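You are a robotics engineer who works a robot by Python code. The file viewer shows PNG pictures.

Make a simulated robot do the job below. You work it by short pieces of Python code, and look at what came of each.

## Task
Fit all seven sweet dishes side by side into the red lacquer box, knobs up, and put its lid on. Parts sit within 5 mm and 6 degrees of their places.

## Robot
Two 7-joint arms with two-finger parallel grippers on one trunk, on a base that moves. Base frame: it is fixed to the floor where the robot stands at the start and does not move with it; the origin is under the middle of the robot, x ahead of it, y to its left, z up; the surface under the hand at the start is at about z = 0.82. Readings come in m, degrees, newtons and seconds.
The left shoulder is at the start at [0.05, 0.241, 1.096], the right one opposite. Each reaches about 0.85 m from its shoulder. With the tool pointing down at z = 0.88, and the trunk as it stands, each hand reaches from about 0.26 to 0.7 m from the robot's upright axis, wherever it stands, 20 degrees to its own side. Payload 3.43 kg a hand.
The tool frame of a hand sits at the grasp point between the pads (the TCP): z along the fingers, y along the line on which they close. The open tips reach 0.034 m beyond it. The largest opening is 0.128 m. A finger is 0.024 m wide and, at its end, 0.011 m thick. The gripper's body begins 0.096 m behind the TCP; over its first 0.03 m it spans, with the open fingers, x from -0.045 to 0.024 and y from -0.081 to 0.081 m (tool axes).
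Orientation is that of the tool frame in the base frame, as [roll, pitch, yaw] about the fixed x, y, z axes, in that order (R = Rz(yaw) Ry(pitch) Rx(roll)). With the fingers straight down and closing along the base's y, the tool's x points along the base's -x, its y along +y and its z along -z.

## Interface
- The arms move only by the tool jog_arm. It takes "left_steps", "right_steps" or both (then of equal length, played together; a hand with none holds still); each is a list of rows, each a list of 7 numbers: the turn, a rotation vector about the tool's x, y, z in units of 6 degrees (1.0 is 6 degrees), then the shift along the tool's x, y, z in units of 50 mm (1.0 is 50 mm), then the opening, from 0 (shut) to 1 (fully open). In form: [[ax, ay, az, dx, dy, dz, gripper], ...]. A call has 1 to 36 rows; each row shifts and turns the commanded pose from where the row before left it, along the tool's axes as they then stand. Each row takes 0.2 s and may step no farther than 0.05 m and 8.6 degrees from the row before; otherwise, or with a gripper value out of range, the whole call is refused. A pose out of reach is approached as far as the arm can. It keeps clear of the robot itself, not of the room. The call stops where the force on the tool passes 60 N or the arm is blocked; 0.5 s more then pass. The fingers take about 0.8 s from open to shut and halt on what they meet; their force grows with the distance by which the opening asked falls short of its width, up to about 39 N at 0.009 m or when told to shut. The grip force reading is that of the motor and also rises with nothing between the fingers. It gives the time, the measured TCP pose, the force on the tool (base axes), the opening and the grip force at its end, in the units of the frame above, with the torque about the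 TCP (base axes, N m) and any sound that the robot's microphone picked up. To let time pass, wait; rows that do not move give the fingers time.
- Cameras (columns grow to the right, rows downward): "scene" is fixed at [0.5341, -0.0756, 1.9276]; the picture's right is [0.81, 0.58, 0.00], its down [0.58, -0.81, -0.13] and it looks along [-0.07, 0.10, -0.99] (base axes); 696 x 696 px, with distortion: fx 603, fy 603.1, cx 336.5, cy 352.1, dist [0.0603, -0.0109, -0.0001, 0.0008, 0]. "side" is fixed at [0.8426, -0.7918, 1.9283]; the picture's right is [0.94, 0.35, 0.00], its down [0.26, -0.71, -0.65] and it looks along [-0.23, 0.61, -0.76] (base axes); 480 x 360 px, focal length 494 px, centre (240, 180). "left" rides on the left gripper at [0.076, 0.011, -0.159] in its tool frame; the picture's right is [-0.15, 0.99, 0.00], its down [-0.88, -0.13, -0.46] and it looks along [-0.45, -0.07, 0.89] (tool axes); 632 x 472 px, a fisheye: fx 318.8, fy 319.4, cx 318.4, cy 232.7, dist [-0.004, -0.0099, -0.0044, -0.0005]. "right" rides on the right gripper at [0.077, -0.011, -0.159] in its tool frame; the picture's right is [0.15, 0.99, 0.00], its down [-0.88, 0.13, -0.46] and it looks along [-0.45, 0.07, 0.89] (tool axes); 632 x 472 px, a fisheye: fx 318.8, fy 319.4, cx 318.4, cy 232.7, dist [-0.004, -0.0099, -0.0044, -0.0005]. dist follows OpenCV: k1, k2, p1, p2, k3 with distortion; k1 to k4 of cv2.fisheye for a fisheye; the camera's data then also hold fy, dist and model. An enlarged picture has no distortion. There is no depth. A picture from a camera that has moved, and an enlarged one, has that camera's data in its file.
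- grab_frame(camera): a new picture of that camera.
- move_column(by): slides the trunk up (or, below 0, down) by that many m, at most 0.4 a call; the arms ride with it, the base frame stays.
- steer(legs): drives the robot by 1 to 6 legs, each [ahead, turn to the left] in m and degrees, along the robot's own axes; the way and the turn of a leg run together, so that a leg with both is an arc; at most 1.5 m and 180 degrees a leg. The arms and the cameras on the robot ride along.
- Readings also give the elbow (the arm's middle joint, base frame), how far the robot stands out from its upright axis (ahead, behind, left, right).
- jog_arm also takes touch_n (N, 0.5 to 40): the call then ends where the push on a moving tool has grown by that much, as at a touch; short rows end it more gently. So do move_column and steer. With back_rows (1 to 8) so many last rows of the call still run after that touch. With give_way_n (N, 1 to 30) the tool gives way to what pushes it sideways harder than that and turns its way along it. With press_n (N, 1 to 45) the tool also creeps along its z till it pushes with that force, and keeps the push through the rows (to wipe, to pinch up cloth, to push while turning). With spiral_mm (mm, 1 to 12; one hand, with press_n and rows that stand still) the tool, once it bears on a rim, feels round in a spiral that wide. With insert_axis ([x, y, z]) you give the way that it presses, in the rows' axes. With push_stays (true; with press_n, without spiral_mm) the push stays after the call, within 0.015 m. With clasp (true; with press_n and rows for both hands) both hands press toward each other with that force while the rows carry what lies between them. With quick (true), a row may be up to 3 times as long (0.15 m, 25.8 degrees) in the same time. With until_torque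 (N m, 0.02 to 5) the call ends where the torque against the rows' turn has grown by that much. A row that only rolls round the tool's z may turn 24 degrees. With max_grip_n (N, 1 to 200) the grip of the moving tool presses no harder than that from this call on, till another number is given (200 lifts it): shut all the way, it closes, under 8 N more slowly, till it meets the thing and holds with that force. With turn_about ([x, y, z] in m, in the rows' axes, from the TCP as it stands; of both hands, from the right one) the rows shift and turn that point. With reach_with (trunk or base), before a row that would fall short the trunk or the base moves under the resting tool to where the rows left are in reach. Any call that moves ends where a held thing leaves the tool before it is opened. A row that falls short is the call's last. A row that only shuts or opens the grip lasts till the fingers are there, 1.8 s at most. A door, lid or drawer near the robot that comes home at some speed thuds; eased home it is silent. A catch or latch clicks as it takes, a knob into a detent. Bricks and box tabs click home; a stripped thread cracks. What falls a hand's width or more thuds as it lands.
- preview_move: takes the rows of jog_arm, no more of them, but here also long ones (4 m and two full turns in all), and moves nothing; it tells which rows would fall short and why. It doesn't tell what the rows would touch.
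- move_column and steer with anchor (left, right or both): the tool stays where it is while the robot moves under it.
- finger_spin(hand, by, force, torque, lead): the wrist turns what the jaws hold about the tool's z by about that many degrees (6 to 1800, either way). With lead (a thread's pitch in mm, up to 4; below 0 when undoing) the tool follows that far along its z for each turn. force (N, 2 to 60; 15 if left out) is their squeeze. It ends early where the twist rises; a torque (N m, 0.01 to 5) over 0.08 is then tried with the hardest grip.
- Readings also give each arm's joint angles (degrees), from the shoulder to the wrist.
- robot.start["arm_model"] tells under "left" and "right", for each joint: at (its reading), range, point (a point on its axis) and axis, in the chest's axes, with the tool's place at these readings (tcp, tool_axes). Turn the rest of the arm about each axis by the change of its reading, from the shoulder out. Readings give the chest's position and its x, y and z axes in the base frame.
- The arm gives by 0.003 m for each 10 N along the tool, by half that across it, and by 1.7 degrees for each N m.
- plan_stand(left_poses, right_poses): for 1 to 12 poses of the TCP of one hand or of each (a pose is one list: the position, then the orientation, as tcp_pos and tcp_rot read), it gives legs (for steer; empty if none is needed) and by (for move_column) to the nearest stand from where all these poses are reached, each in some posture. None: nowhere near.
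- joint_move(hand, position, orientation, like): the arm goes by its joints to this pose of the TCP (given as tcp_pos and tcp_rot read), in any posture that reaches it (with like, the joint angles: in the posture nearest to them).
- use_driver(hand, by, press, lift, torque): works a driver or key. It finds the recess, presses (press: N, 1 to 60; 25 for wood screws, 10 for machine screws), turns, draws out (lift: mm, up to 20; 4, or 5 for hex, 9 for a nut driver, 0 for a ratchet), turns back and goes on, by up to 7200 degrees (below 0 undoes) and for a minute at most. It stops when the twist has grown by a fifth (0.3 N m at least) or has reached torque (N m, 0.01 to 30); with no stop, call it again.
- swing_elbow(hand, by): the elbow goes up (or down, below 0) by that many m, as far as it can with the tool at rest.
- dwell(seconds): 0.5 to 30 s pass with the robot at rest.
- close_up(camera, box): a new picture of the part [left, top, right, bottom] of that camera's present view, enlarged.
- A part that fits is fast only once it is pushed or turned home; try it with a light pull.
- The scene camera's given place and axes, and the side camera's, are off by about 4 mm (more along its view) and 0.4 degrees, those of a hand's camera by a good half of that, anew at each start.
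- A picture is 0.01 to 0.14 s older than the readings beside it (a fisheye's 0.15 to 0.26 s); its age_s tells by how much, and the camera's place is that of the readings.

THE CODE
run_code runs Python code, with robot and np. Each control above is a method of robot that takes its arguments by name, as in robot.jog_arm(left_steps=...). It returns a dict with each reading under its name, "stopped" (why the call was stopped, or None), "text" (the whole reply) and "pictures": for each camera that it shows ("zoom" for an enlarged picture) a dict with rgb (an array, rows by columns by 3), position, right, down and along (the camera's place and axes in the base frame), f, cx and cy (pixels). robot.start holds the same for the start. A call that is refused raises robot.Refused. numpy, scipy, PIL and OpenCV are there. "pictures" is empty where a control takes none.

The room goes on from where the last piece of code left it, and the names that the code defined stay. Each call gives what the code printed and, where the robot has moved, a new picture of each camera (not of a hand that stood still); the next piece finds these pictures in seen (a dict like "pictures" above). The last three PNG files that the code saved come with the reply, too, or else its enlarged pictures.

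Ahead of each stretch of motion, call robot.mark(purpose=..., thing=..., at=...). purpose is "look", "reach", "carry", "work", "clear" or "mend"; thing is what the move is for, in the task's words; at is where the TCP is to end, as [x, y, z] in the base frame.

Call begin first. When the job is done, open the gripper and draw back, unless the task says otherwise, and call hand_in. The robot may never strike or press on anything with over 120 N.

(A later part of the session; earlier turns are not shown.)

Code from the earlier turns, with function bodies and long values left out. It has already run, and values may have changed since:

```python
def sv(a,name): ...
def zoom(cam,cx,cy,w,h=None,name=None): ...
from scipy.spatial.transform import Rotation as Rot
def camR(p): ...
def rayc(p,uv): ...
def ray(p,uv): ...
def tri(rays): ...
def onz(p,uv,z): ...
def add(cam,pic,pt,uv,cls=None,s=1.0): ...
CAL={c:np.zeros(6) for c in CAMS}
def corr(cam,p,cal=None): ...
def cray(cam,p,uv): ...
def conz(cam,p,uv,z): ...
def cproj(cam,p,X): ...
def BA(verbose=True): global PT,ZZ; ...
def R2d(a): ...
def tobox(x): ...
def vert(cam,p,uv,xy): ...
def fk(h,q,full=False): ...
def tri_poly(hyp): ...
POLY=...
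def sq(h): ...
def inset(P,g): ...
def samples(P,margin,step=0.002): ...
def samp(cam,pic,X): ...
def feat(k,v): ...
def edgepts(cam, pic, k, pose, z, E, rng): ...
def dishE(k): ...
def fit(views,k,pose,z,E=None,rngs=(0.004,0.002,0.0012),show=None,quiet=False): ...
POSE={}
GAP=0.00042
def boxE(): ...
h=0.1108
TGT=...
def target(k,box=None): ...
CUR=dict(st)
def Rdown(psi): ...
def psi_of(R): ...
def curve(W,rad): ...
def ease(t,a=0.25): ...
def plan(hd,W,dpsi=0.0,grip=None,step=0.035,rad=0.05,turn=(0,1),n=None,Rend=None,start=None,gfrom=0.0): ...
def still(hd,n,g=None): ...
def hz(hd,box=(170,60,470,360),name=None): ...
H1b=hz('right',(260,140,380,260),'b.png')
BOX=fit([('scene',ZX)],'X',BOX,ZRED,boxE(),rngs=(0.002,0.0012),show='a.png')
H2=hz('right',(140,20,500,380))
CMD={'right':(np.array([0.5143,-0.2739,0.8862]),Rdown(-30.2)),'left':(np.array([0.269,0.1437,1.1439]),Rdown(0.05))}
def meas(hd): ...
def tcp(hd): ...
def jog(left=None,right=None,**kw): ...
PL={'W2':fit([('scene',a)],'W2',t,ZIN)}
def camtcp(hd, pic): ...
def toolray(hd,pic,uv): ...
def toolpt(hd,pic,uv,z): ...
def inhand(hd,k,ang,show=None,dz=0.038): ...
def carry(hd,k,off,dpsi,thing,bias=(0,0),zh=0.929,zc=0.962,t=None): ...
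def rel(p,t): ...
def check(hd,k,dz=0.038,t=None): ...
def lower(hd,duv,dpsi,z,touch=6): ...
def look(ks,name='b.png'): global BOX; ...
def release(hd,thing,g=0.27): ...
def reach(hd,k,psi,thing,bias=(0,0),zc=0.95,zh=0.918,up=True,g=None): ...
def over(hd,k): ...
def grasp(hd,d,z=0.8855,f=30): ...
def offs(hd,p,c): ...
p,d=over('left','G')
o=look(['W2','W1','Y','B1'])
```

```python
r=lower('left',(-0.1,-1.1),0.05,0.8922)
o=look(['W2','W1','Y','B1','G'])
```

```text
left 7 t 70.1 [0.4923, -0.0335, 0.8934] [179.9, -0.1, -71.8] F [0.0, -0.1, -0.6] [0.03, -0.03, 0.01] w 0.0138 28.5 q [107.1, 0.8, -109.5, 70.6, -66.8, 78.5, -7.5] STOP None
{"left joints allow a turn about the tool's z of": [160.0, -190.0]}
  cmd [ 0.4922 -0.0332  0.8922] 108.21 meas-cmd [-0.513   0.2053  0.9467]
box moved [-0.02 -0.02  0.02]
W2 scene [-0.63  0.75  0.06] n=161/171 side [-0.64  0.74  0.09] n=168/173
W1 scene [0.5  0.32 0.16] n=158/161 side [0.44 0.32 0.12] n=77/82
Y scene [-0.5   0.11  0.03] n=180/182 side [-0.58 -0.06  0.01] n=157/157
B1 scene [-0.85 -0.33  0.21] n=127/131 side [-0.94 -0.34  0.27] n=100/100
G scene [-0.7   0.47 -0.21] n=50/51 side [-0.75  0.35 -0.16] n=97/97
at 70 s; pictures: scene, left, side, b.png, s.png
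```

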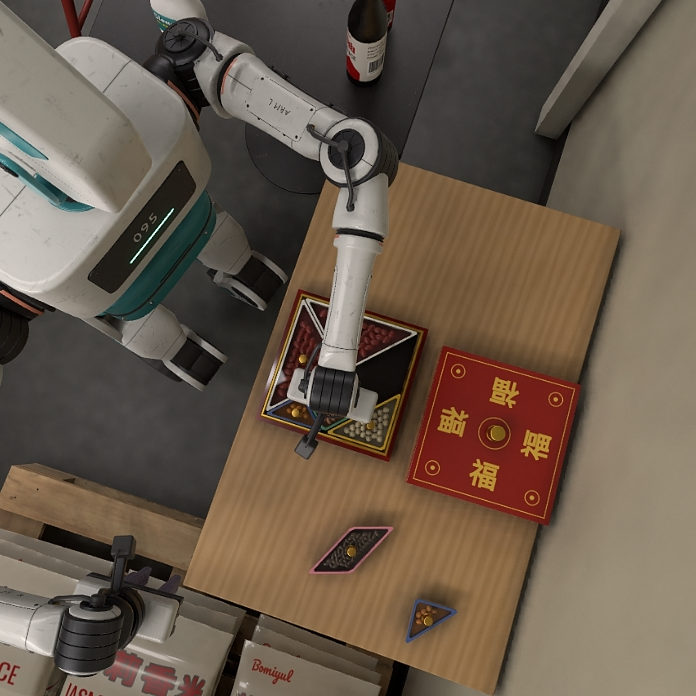

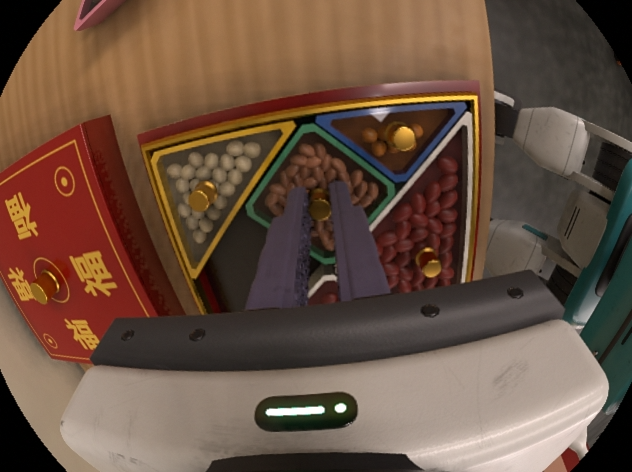

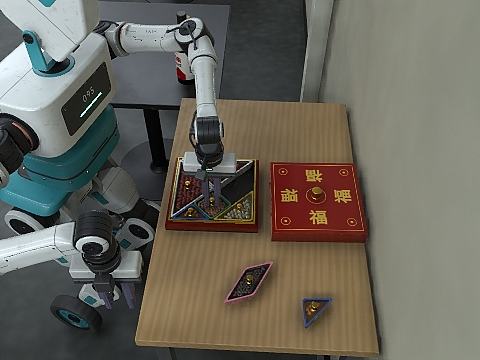

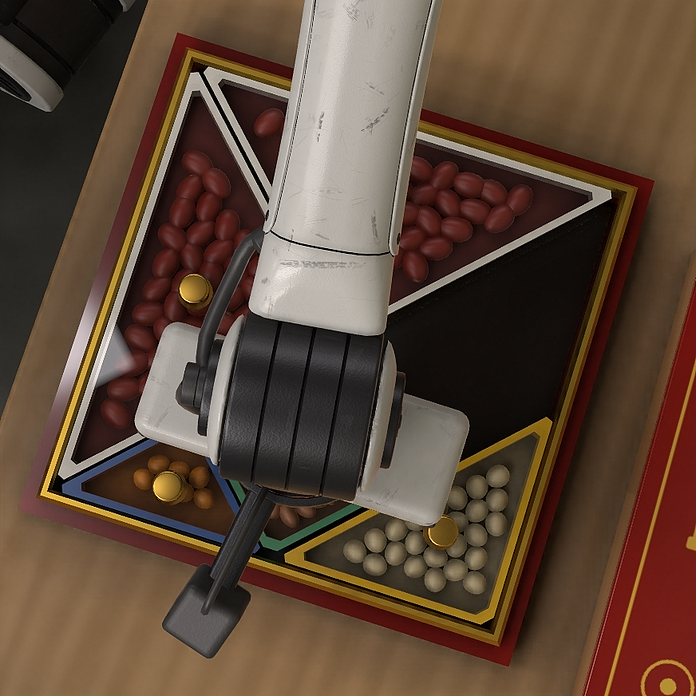

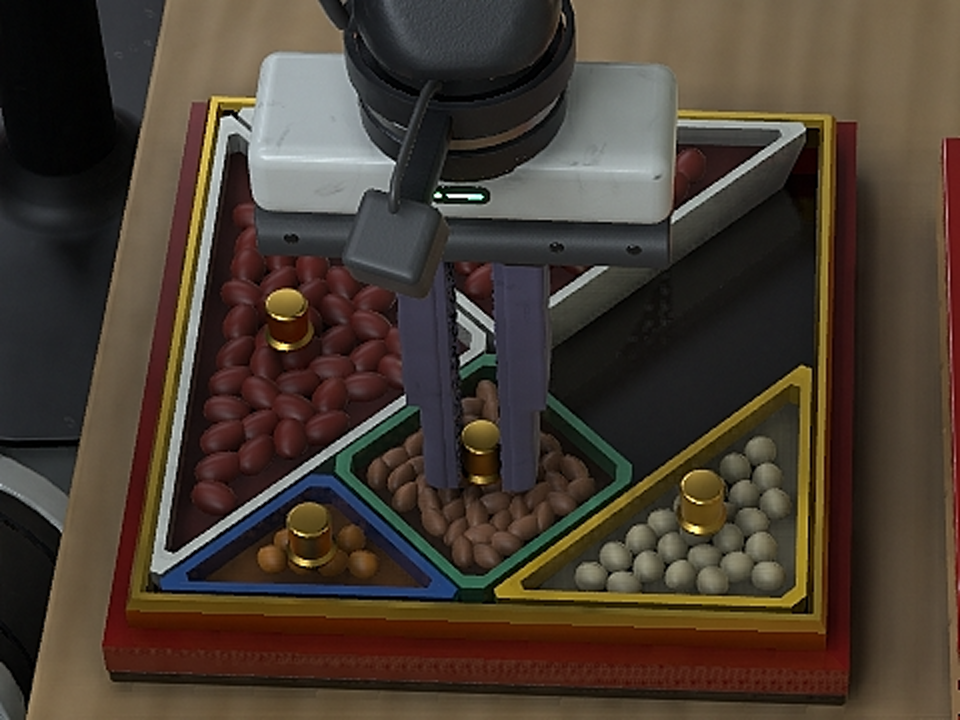

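```python
p0=CMD['left'][0]
robot.mark(purpose='clear',thing='green square sweet dish',at=[0.43,0.25,1.0])
rows=still('left',1,0.27)+plan('left',[[p0[0],p0[1],0.97],[0.43,0.25,1.0]],dpsi=-30,grip=0.27,rad=0.045,turn=(0.25,1),step=0.042)
print(robot.preview_move(left_steps=rows)['text'])
r=jog(left=rows); print(r['left_elbow'],r['right_elbow'],r['stands out'])
o=look(['W2','W1','Y','B1','G'])
```

```text
every row is in reach
left 13 t 73.4 [0.432, 0.2506, 1.0018] [179.7, -0.2, -101.6] F [-0.3, -0.4, -0.6] [0.03, 0.02, 0.01] w 0.0351 0.1 q [122.0, 51.1, -105.2, 103.8, -68.3, 95.3, -50.7] STOP None
{"left joints allow a turn about the tool's z of": [120.0, -230.0]}
  cmd [0.43 0.25 1.  ] 78.21 meas-cmd [1.7488 0.2694 2.435 ]
[0.2315, 0.47, 1.2055] [0.1711, -0.5244, 1.1239] [0.507, 0.28, 0.538, 0.586]
box moved [0.04 0.   0.01]
W2 scene [-0.6   0.71  0.06] n=235/235 side [-0.62  0.75  0.08] n=235/235
W1 scene [0.42 0.32 0.13] n=229/229 side [0.42 0.3  0.15] n=229/229
Y scene [-0.49  0.1   0.02] n=204/204 side [-0.58 -0.04  0.02] n=157/157
B1 scene [-0.86 -0.32  0.24] n=171/171 side [-0.93 -0.35  0.26] n=100/100
G scene [-0.55  0.29 -0.1 ] n=152/152 side [-0.61  0.23 -0.07] n=118/118
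at 73 s; pictures: scene, left, side, b.png, s.png
```

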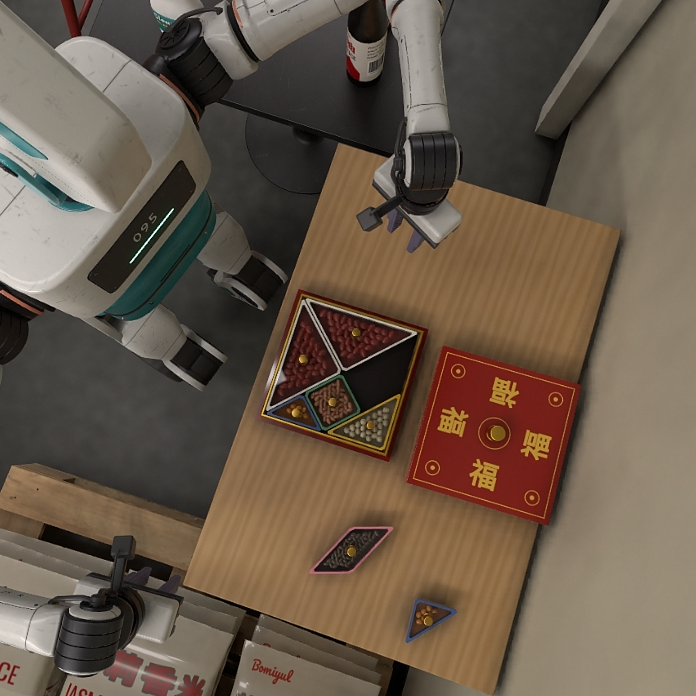

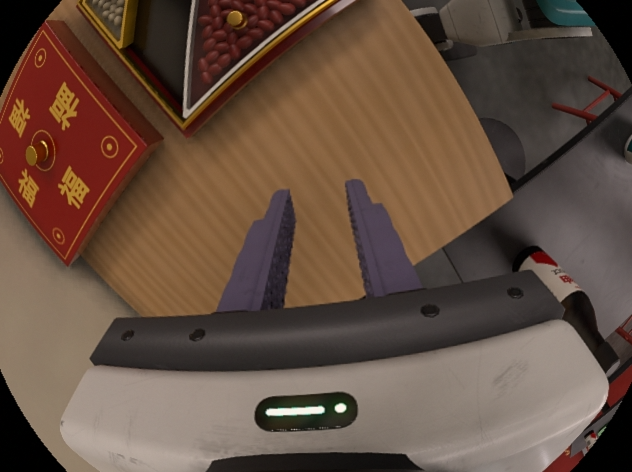

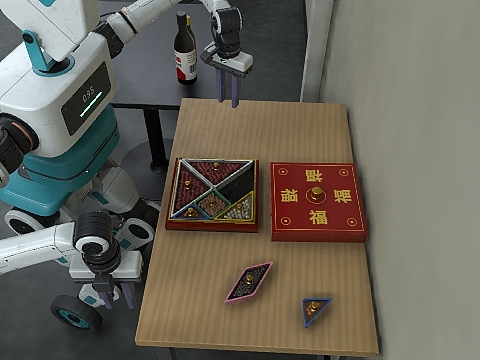

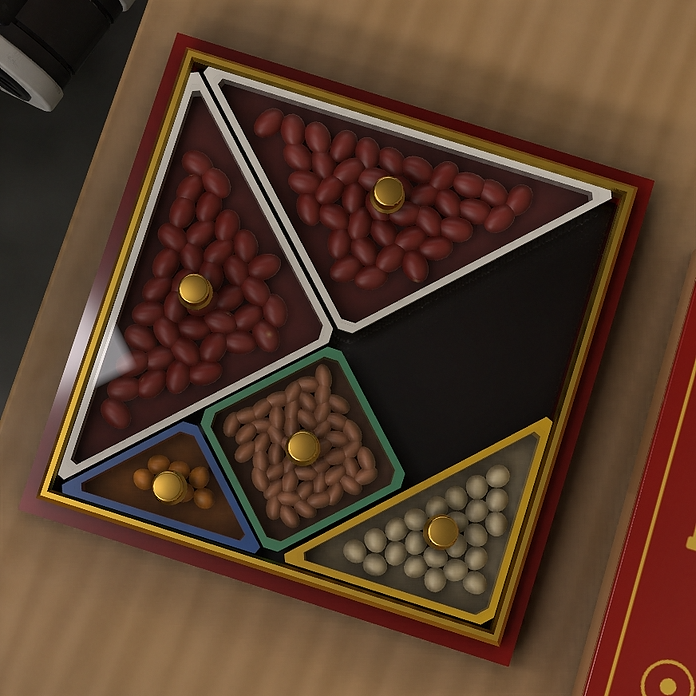

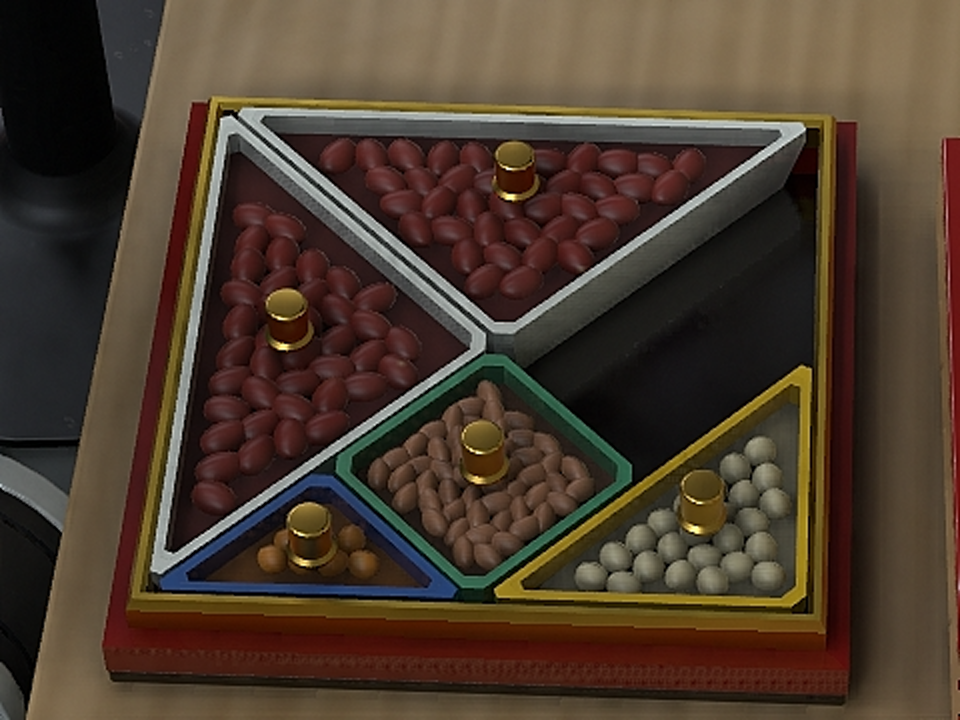

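```python
PL.update(o)
robot.mark(purpose='reach',thing='pink parallelogram sweet dish',at=[0.6645,-0.217,0.886])
r=robot.steer(legs=[[0.12,20.0]]); CUR.update(r); print(r['text'])
for hd in ('left','right'): CMD[hd]=meas(hd); print(CMD[hd][0],psi_of(CMD[hd][1]))
```

```text
time: 75.2
left_tcp_pos: [0.4378, 0.3996, 1.0029]
left_tcp_rot: [179.9, -0.2, -82.0]
left_ft_force: [-1.1, 0.4, -0.7]
left_ft_torque: [-0.01, 0.02, 0.0]
left_gripper_width: 0.0351
left_finger_force: 0.2
left_joint angles: [122.0, 51.1, -105.2, 103.8, -68.3, 95.2, -50.6]
left_elbow: [0.1741, 0.5424, 1.2035]
right_tcp_pos: [0.6675, -0.2206, 0.9693]
right_tcp_rot: [179.8, -0.1, 130.4]
right_ft_force: [1.0, -0.7, 0.2]
right_ft_torque: [-0.01, -0.02, 0.0]
right_gripper_width: 0.036
right_finger_force: 0.1
right_joint angles: [103.2, 70.2, -86.7, 96.1, -83.7, 104.8, -83.9]
right_elbow: [0.4518, -0.4165, 1.1269]
trunk travel left (down, up): [-0.268, 0.133]
robot x, y, heading: [0.1168, 0.0217, 19.8]
stands out: [0.507, 0.28, 0.538, 0.586]
chest position: [0.1158, 0.0202, 1.0968]
chest axes: [[0.9415, 0.337, -0.0002], [-0.337, 0.9415, -0.0002], [0.0001, 0.0003, 1.0]]
[0.4383 0.4013 1.0025] 97.99965093450405
[ 0.6682 -0.2193  0.9699] -49.600349067090924
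at 75 s; pictures: scene, right, left, side
```

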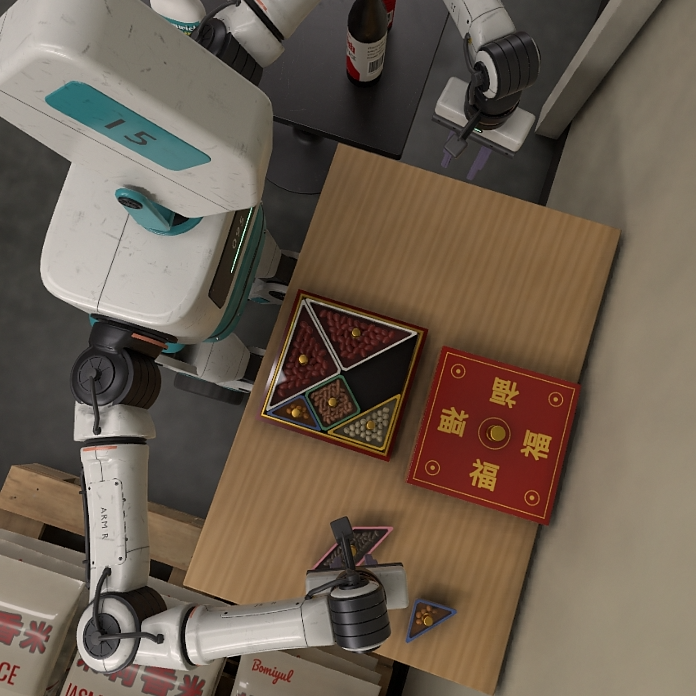

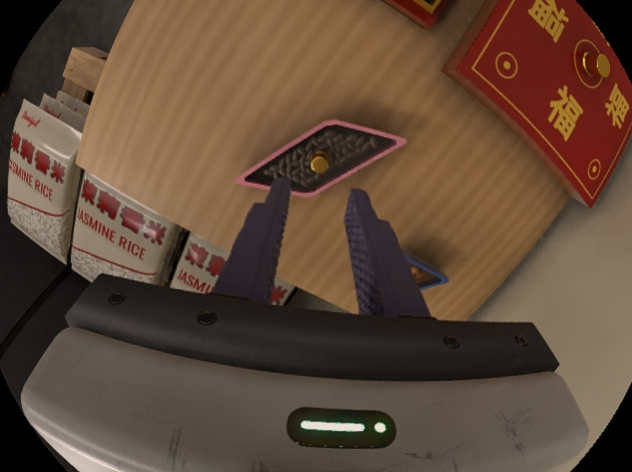

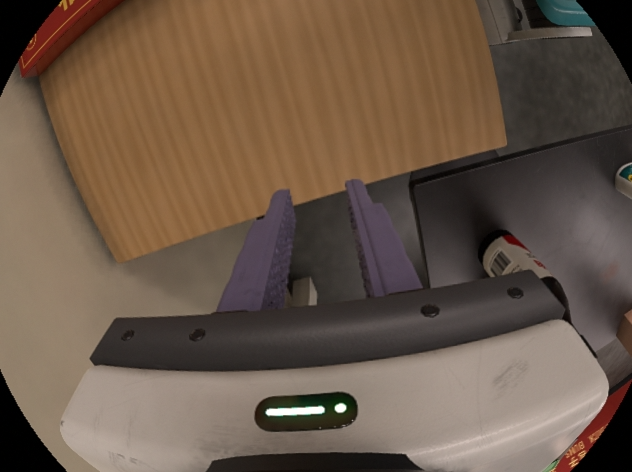

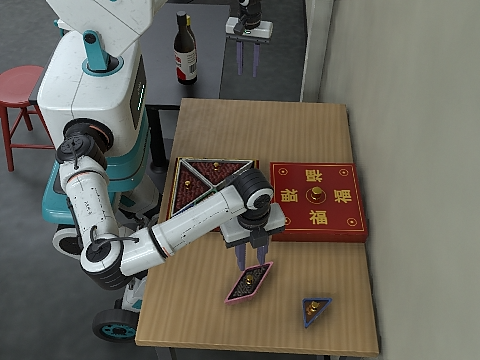

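```python
Rt=Rot.from_euler('xyz',[180,-0.1,149.7],degrees=True); ts=[]
for uv in [(145,215),(497,268)]:
    o_,d_=cray('right',H1b,uv); o_=Rt.inv().apply(o_-camtcp('right',H1b)); d_=Rt.inv().apply(d_); ts.append(o_+d_*(0.034-o_[2])/d_[2])
m=np.mean(ts,0); print(ts,m)
CAL['right']=CAL['right'].copy(); CAL['right'][:3]+=camR(H1b).T@Rt.apply([0.012-m[0],-m[1],0])
p=fit([('right',H2)],'W2',POSE['W2'],ZZ['rim']); print(Rt.inv().apply([*(p[:2]-camtcp('right',H2)[:2]),0]))
p,d=over('right','P')
```

```text
[array([ 0.0125, -0.0209,  0.034 ]), array([0.0122, 0.0233, 0.034 ])] [0.0123 0.0012 0.034 ]
W2 [ 0.5148 -0.2728] 19.17 | -45/0:0.86(38) 0/1:-0.12(93) 45/0:0.11(70)
[0.0008 0.0005 0.    ]
P [ 0.6629 -0.2286] 80.72 | -135/1:-0.00(1) -90/0:0.00(44) -90/1:0.01(38)
knob - tcp [-4.6383 -6.6843] camtcp-cmd [-0.6844 -2.588   0.1006]
at 75 s; pictures: a.png
```

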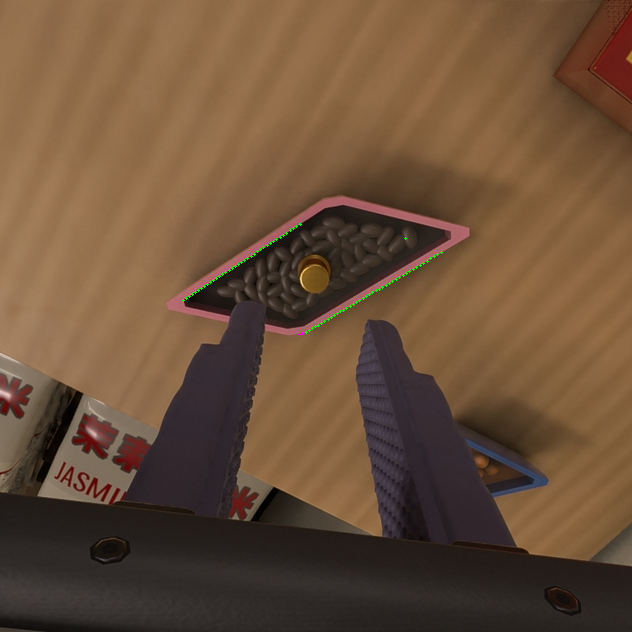

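```python
def over(hd,k):
    H=hz(hd,(170,50,470,350)); c=camtcp(hd,H)
    p=fit([(hd,H)],k,POSE[k],ZZ['rim'],show='a.png',rngs=(0.005,0.003,0.002,0.0012)); d=p[:2]-c[:2]; print('knob - tcp',d*1000,'camtcp-cmd',(c-CMD[hd][0])*1000); over.H=H
    return p,d
p,d=over('right','P'); print(conz('right',over.H,(315,278),ZZ['knob']))
```

```text
P [ 0.6648 -0.2171] 80.82 | -135/0:0.10(22) -135/1:-0.10(26) -90/0:0.10(47) -90/1:-0.10(42)
knob - tcp [-2.7495  4.8372] camtcp-cmd [-0.6844 -2.588   0.1006]
[ 0.6646 -0.2166  0.8653]
at 75 s; pictures: a.png
```

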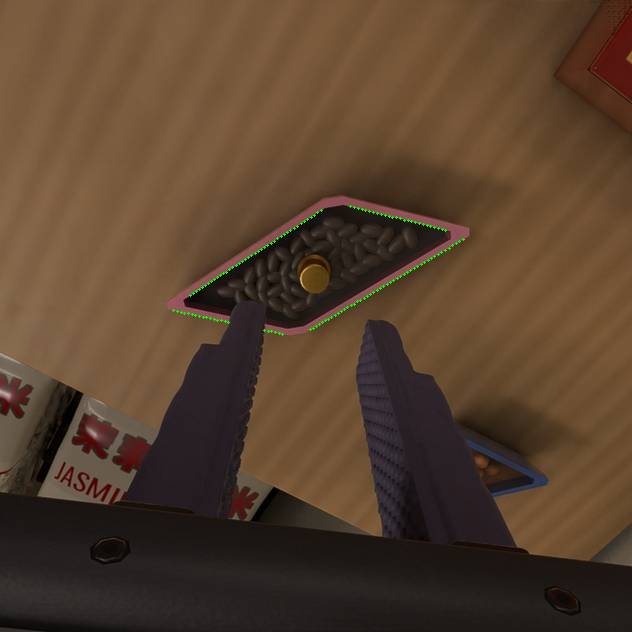

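```python
def bpoly(k,pose): return (inset(POLY[k],GAP)@R2d(pose[2]).T+pose[:2]-BOX[:2])@R2d(BOX[2])
n1=np.array([-1,1])/np.sqrt(2); n2=np.array([1,1])/np.sqrt(2)
TGT['P']=(3*h/4+0.0001,h/4+0.0004,90); TGT['B2']=(h/3-0.0004,-0.0005,180)
def gaps():
    Pp=bpoly('P',PL.get('P',target('P'))); Pb=bpoly('B2',PL.get('B2',target('B2')))
    w=(bpoly('W1',PL['W1'])@n1).min()
    print('P-W1',w-(Pp@n1).max(),'P-Y',(Pp@n1).min()-(bpoly('Y',PL['Y'])@n1).max(),'P-wall',h-Pp[:,0].max(),'B2-P',Pp[:,0].min()-Pb[:,0].max(),'B2-W1',w-(Pb@n1).max(),'B2-G',(Pb@n2).min()-(bpoly('G',PL['G'])@n2).max())
gaps()
p0=CMD['right'][0]; e=p0[:2]+[-0.0029,0.0042]
r=jog(right=plan('right',[[e[0],e[1],0.92],[e[0],e[1],0.8858]],n=7,rad=0.02))
if r['stopped'] is None:
    r=jog(right=still('right',1,0.0),max_grip_n=30)
    p,c,H=inhand('right','P',POSE['P'][2],dz=0.037)
    if r['right_gripper_width']>0.012:
        dps=(np.degrees(target('P')[2]-p[2])+180)%360-180-0.1
        r=carry('right','P',offs('right',p,c),dps,'pink parallelogram sweet dish',bias=(0.0005,0.001),zh=0.9285)
        if r: H=check('right','P',dz=0.037)
```

```text
P-W1 0.001097620569718865 P-Y 0.0010820941482214824 P-wall 0.0005199999999999788 B2-P 0.0016733333333333184 B2-W1 0.0012861823780352536 B2-G 0.001996321196761663
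right 7 t 76.8 [0.6637, -0.2183, 0.8858] [179.8, -0.1, 130.4] F [0.8, 0.0, -0.6] [-0.03, 0.0, 0.0] w 0.036 0.0 q [93.6, 72.6, -89.8, 100.5, -88.2, 93.1, -82.8] STOP None
{"right joints allow a turn about the tool's z of": [250.0, -90.0]}
  cmd [ 0.6653 -0.2151  0.8858] -49.6 meas-cmd [-0.5658 -0.9397  0.249 ]
right 1 t 78.3 [0.6637, -0.2185, 0.8857] [179.8, 0.0, 130.4] F [-1.2, 0.8, 0.1] [-0.01, 0.0, 0.01] w 0.0138 30.9 q [93.6, 72.7, -89.9, 100.6, -88.3, 93.1, -82.8] STOP None
{'left_mean force': [-0.02, -0.02, -0.18], 'right_mean force': [0.01, 0.04, 0.07], "right joints allow a turn about the tool's z of": [250.0, -90.0]}
  cmd [ 0.6653 -0.2151  0.8858] -49.6 meas-cmd [-0.7651 -1.4734 -0.1453]
P [ 0.6633 -0.2172] 80.71 | -135/0:0.10(20) -135/1:-0.10(26) -90/0:0.10(34) -90/1:-0.10(42)
  off in tool [0.164  0.1804 0.0006] rel ang 130.30996997624032
16 every row is in reach
right 16 t 82.0 [0.5462, 0.074, 0.9286] [-179.7, -0.1, 157.4] F [0.1, 0.8, -1.0] [-0.02, 0.0, 0.01] w 0.0138 30.5 q [98.3, 29.6, -87.6, 104.1, -81.3, 94.7, -62.7] STOP None
{"right joints allow a turn about the tool's z of": [240.0, -110.0]}
  cmd [0.5468 0.0755 0.9285] -22.37 meas-cmd [-0.5068 -0.3308 -0.1512]
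P [0.5466 0.0713] 107.83 | -135/0:0.15(20) -135/1:-0.10(26) -90/0:0.10(33) -90/1:-0.10(42)
   hand dish [-0.78 -3.41 -0.21]
X [0.4747 0.019 ] 17.96 | -180/0:-0.09(36) -180/2:0.51(38) -90/0:-0.23(56) 0/0:0.80(14) 0/2:0.80(20) 90/0:-0.18(63) 90/2:0.12(60)
   hand box [-2.06 -2.9  -0.08]
W2 [0.4076 0.0014] 18.07 | -135/1:-0.00(55) -45/0:0.00(68)
   hand W2 [ 3.07  0.6  -0.03]
W1 [0.4538 0.0899] 288.16 | -180/0:0.21(87) -45/0:0.76(57) 45/0:0.13(70)
   hand W1 [-0.49 -3.06 -0.01]
Y [ 0.5699 -0.0298] 332.68 | -45/0:0.13(47) 0/1:-0.63(33) 45/0:0.24(30)
   hand Y [-0.08 -4.84 -0.38]
B1 [ 0.4502 -0.0882] 107.9 | -180/0:0.22(34) -135/1:-0.25(25) 135/1:-0.24(25)
   hand B1 [-1.46 -4.28 -0.38]
G [ 0.4916 -0.0355] 63.15 | -180/0:0.28(31) -90/0:0.36(31) -90/1:-0.44(28) 180/1:-0.36(28)
   hand G [-1.01 -4.26  0.21]
P [0.5467 0.0742] 107.85 | -90/0:-0.01(47) 45/1:-0.00(26) 90/0:-0.04(40)
    side [ 0.22 -0.63 -0.19]
P [0.5453 0.0719] 107.44 | -135/0:-0.26(1) -90/0:0.58(5) -90/1:0.56(13) 45/0:-0.24(4) 90/0:0.19(26)
    scene [-1.81 -2.37 -0.6 ]
at 82 s; pictures: scene, right, side, a.png, c_side.png, c_scene.png
```

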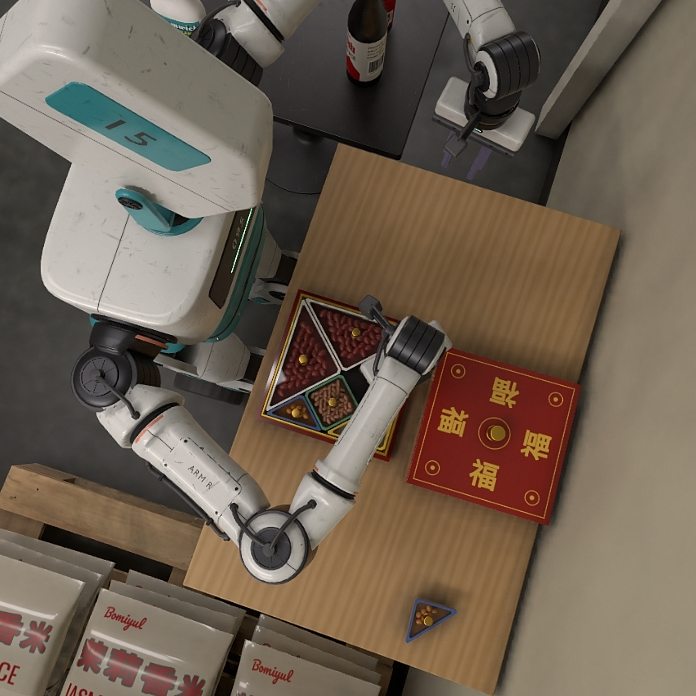

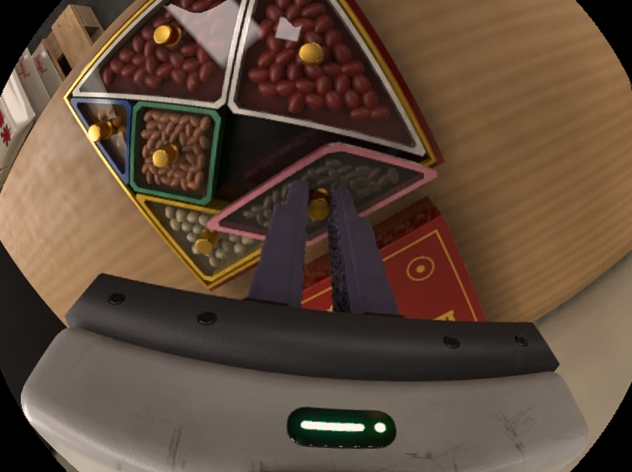

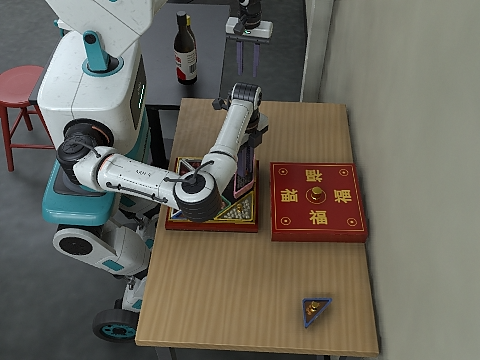

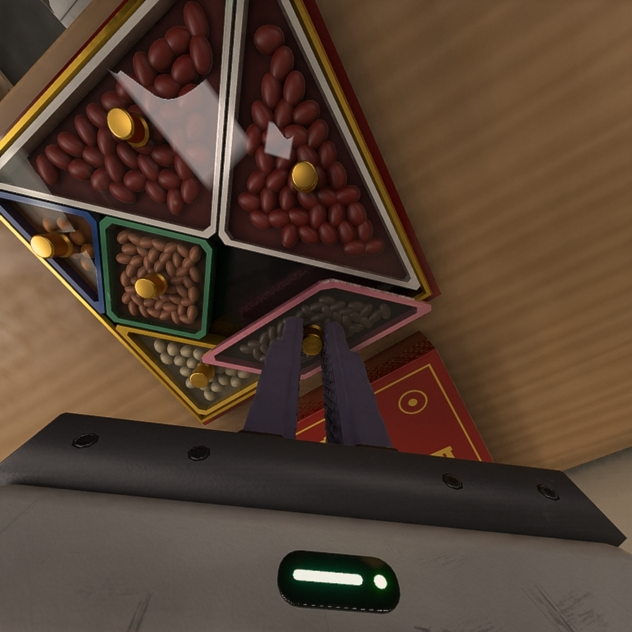

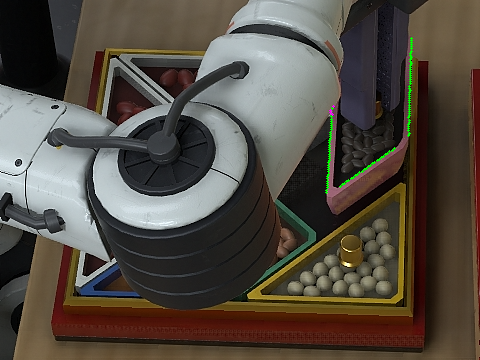

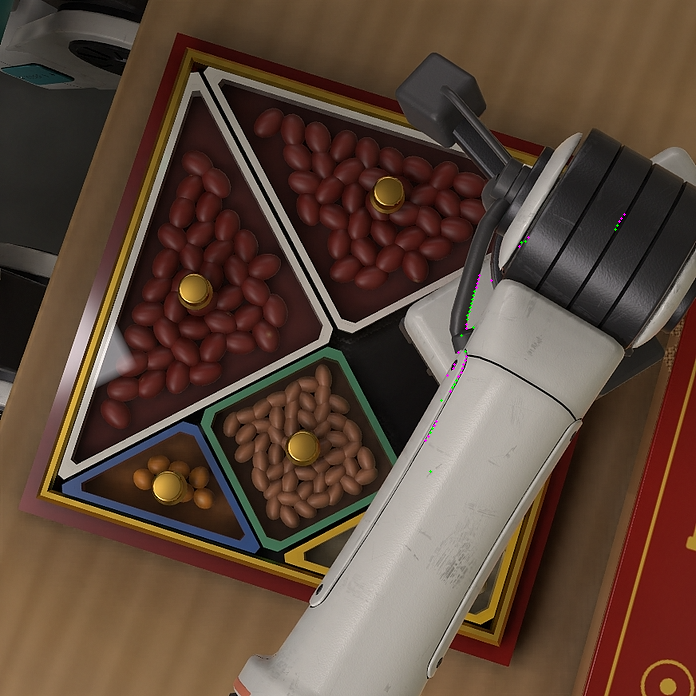

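```python
r=lower('right',(0.0,0.1),0.15,0.8927)
o=look(['W2','W1','Y','B1','G','P']); H=hz('right',(140,20,500,380),'a.png')
```

```text
right 7 t 84.1 [0.5454, 0.0732, 0.8934] [180.0, 0.1, 157.8] F [-0.2, -0.4, 1.7] [0.09, -0.07, -0.01] w 0.0138 30.6 q [94.9, 30.2, -89.7, 105.5, -85.2, 91.5, -62.8] STOP None
{"right joints allow a turn about the tool's z of": [230.0, -110.0]}
  cmd [0.5468 0.0756 0.8927] -22.22 meas-cmd [-0.8822 -1.1861  0.9374]
box moved [ 0.33  0.   -0.04]
W2 scene [-0.6   0.72  0.06] n=235/235 side [-0.68  0.85  0.08] n=88/90
W1 scene [0.34 0.33 0.14] n=160/173 side [0.2  0.49 0.2 ] n=83/90
Y scene [-0.53  0.15  0.09] n=72/72 side [-0.57 -0.04  0.05] n=144/145
B1 scene [-0.87 -0.31  0.23] n=171/171 side [-1.31 -0.08  0.97] n=17/18
G scene [-0.56  0.3  -0.08] n=142/143 side [-0.49  0.01  0.32] n=28/30
P scene [-1.32 -1.75 -0.7 ] n=18/30 side [0.05 0.3  0.26] n=111/112
at 84 s; pictures: scene, right, side, b.png, s.png, a.png
```

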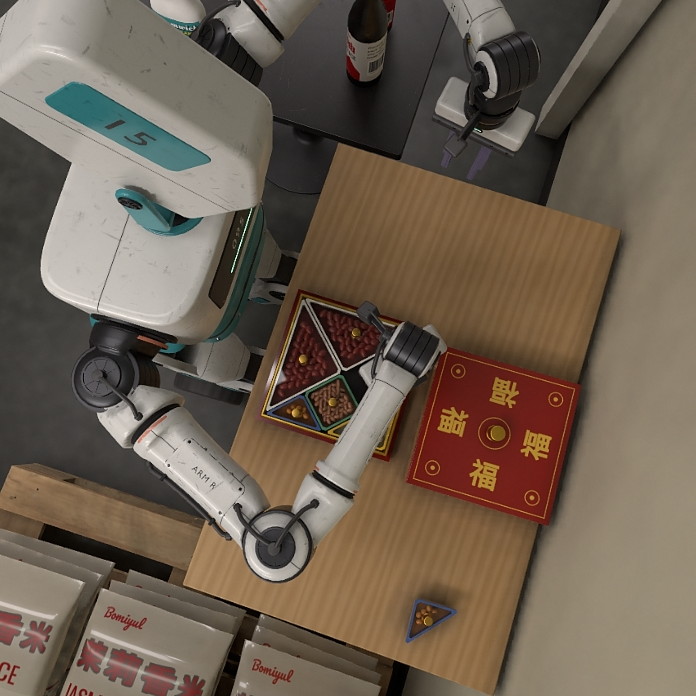

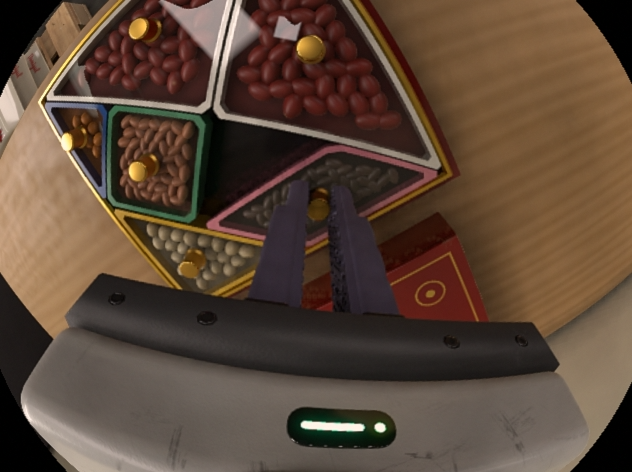

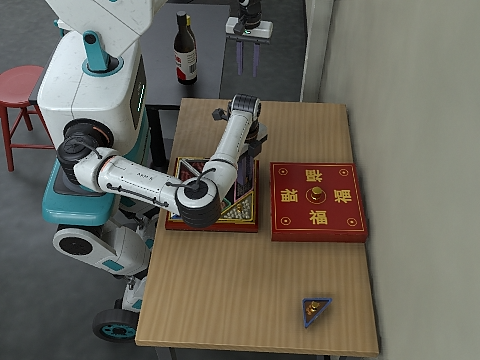

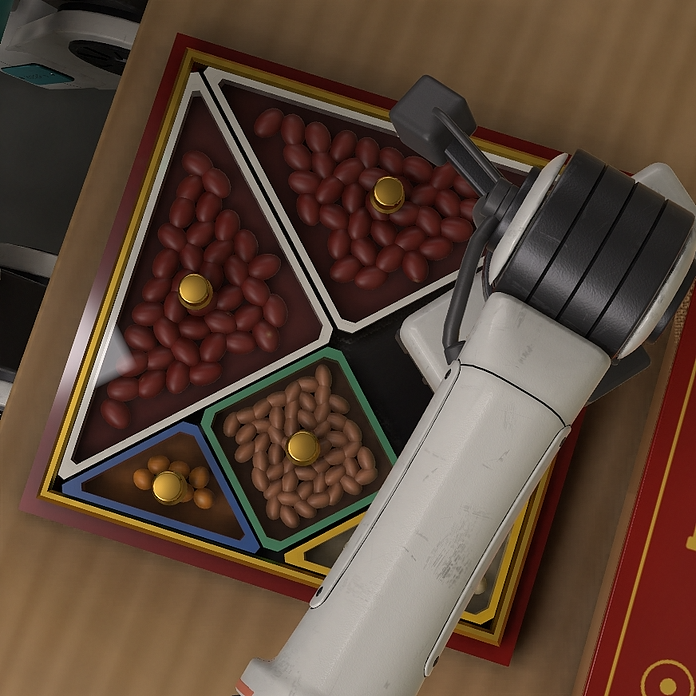

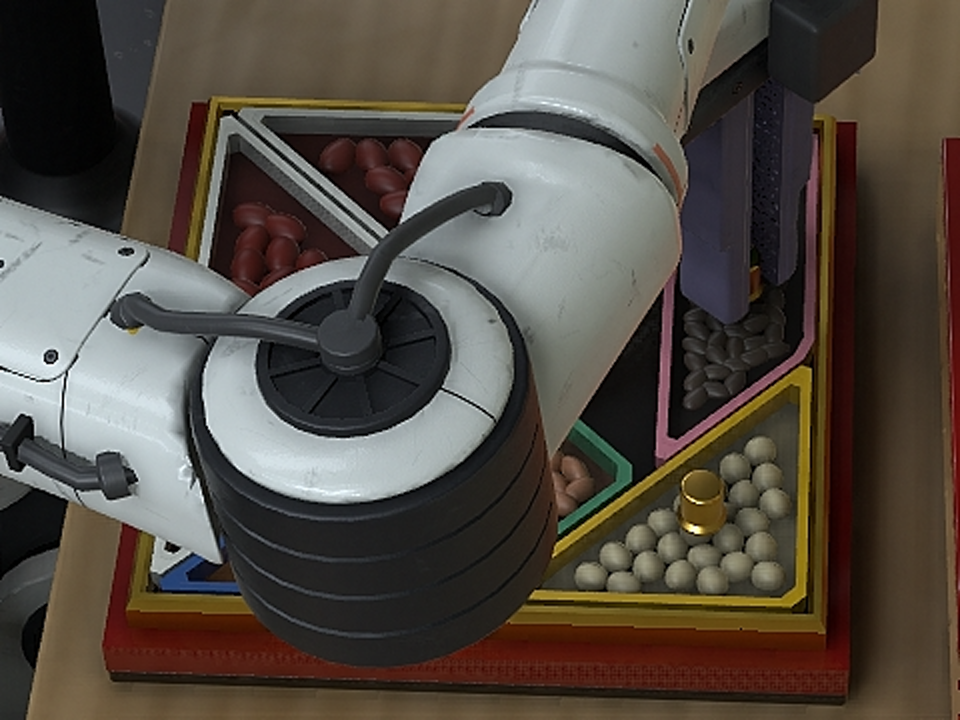

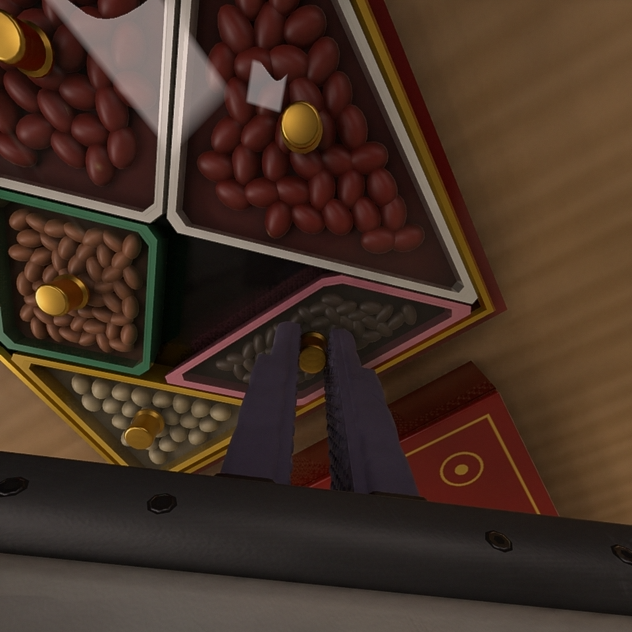

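```python
release('right','pink parallelogram sweet dish')
r=reach('right','B2',-50,'small blue triangular sweet dish (right)',bias=(0.0007,0.0015),zc=0.958)
if r: p,d=over('right','B2'); o=look(['W2','W1','Y','B1','G','P']); PL.update(o); gaps()
```

```text
right 1 t 84.9 [0.5451, 0.072, 0.8919] [180.0, 0.1, 157.8] F [-0.6, -0.4, 0.2] [-0.02, -0.04, -0.01] w 0.0352 0.1 q [94.8, 30.2, -89.7, 105.5, -85.4, 91.4, -62.7] STOP None
{'left_mean force': [0.13, -0.39, 0.02], 'right_mean force': [-0.02, -0.07, 1.36], "right joints allow a turn about the tool's z of": [230.0, -110.0]}
  cmd [0.5468 0.0756 0.8927] -22.22 meas-cmd [-0.8072 -1.5539 -0.1867]
17 every row is in reach
right 17 t 88.6 [0.8311, -0.2334, 0.9176] [179.8, 0.3, 130.0] F [-0.4, 0.4, -0.6] [-0.07, -0.01, 0.02] w 0.0352 0.0 q [95.9, 42.5, -89.9, 38.3, -90.6, 95.7, -114.5] STOP None
{"right joints allow a turn about the tool's z of": [280.0, -50.0]}
  cmd [ 0.8311 -0.2303  0.918 ] -50.0 meas-cmd [ 0.619  -0.9358  0.0713]
elbow [0.5367, -0.2923, 1.1245]
B2 [ 0.8304 -0.2323] 155.08 | -180/0:0.09(31) -135/1:-0.09(12) 135/1:-0.01(25)
knob - tcp [-0.8597  0.7851] camtcp-cmd [ 0.1096 -2.7921  0.53  ]
box moved [0.05 0.   0.02]
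W2 scene [-0.6   0.72  0.06] n=235/235 side [-0.64  0.75  0.06] n=180/187
W1 scene [0.41 0.32 0.13] n=229/229 side [0.42 0.31 0.15] n=229/229
Y scene [-0.5   0.11  0.02] n=204/204 side [-0.54  0.03  0.08] n=103/103
B1 scene [-0.87 -0.31  0.24] n=171/171 side [-2.48  0.96  1.4 ] n=15/19
G scene [-0.55  0.29 -0.09] n=152/152 side [-0.6   0.24 -0.09] n=101/102
P scene [0.09 0.35 0.22] n=177/177 side [0.2  0.39 0.24] n=151/151
P-W1 0.0006251210331510283 P-Y 0.0009563828817556047 P-wall 0.0003273411488458333 B2-P 0.001657406896321309 B2-W1 0.0012928494622730445 B2-G 0.00200348697137438
at 89 s; pictures: scene, right, side, a.png, b.png, s.png
```

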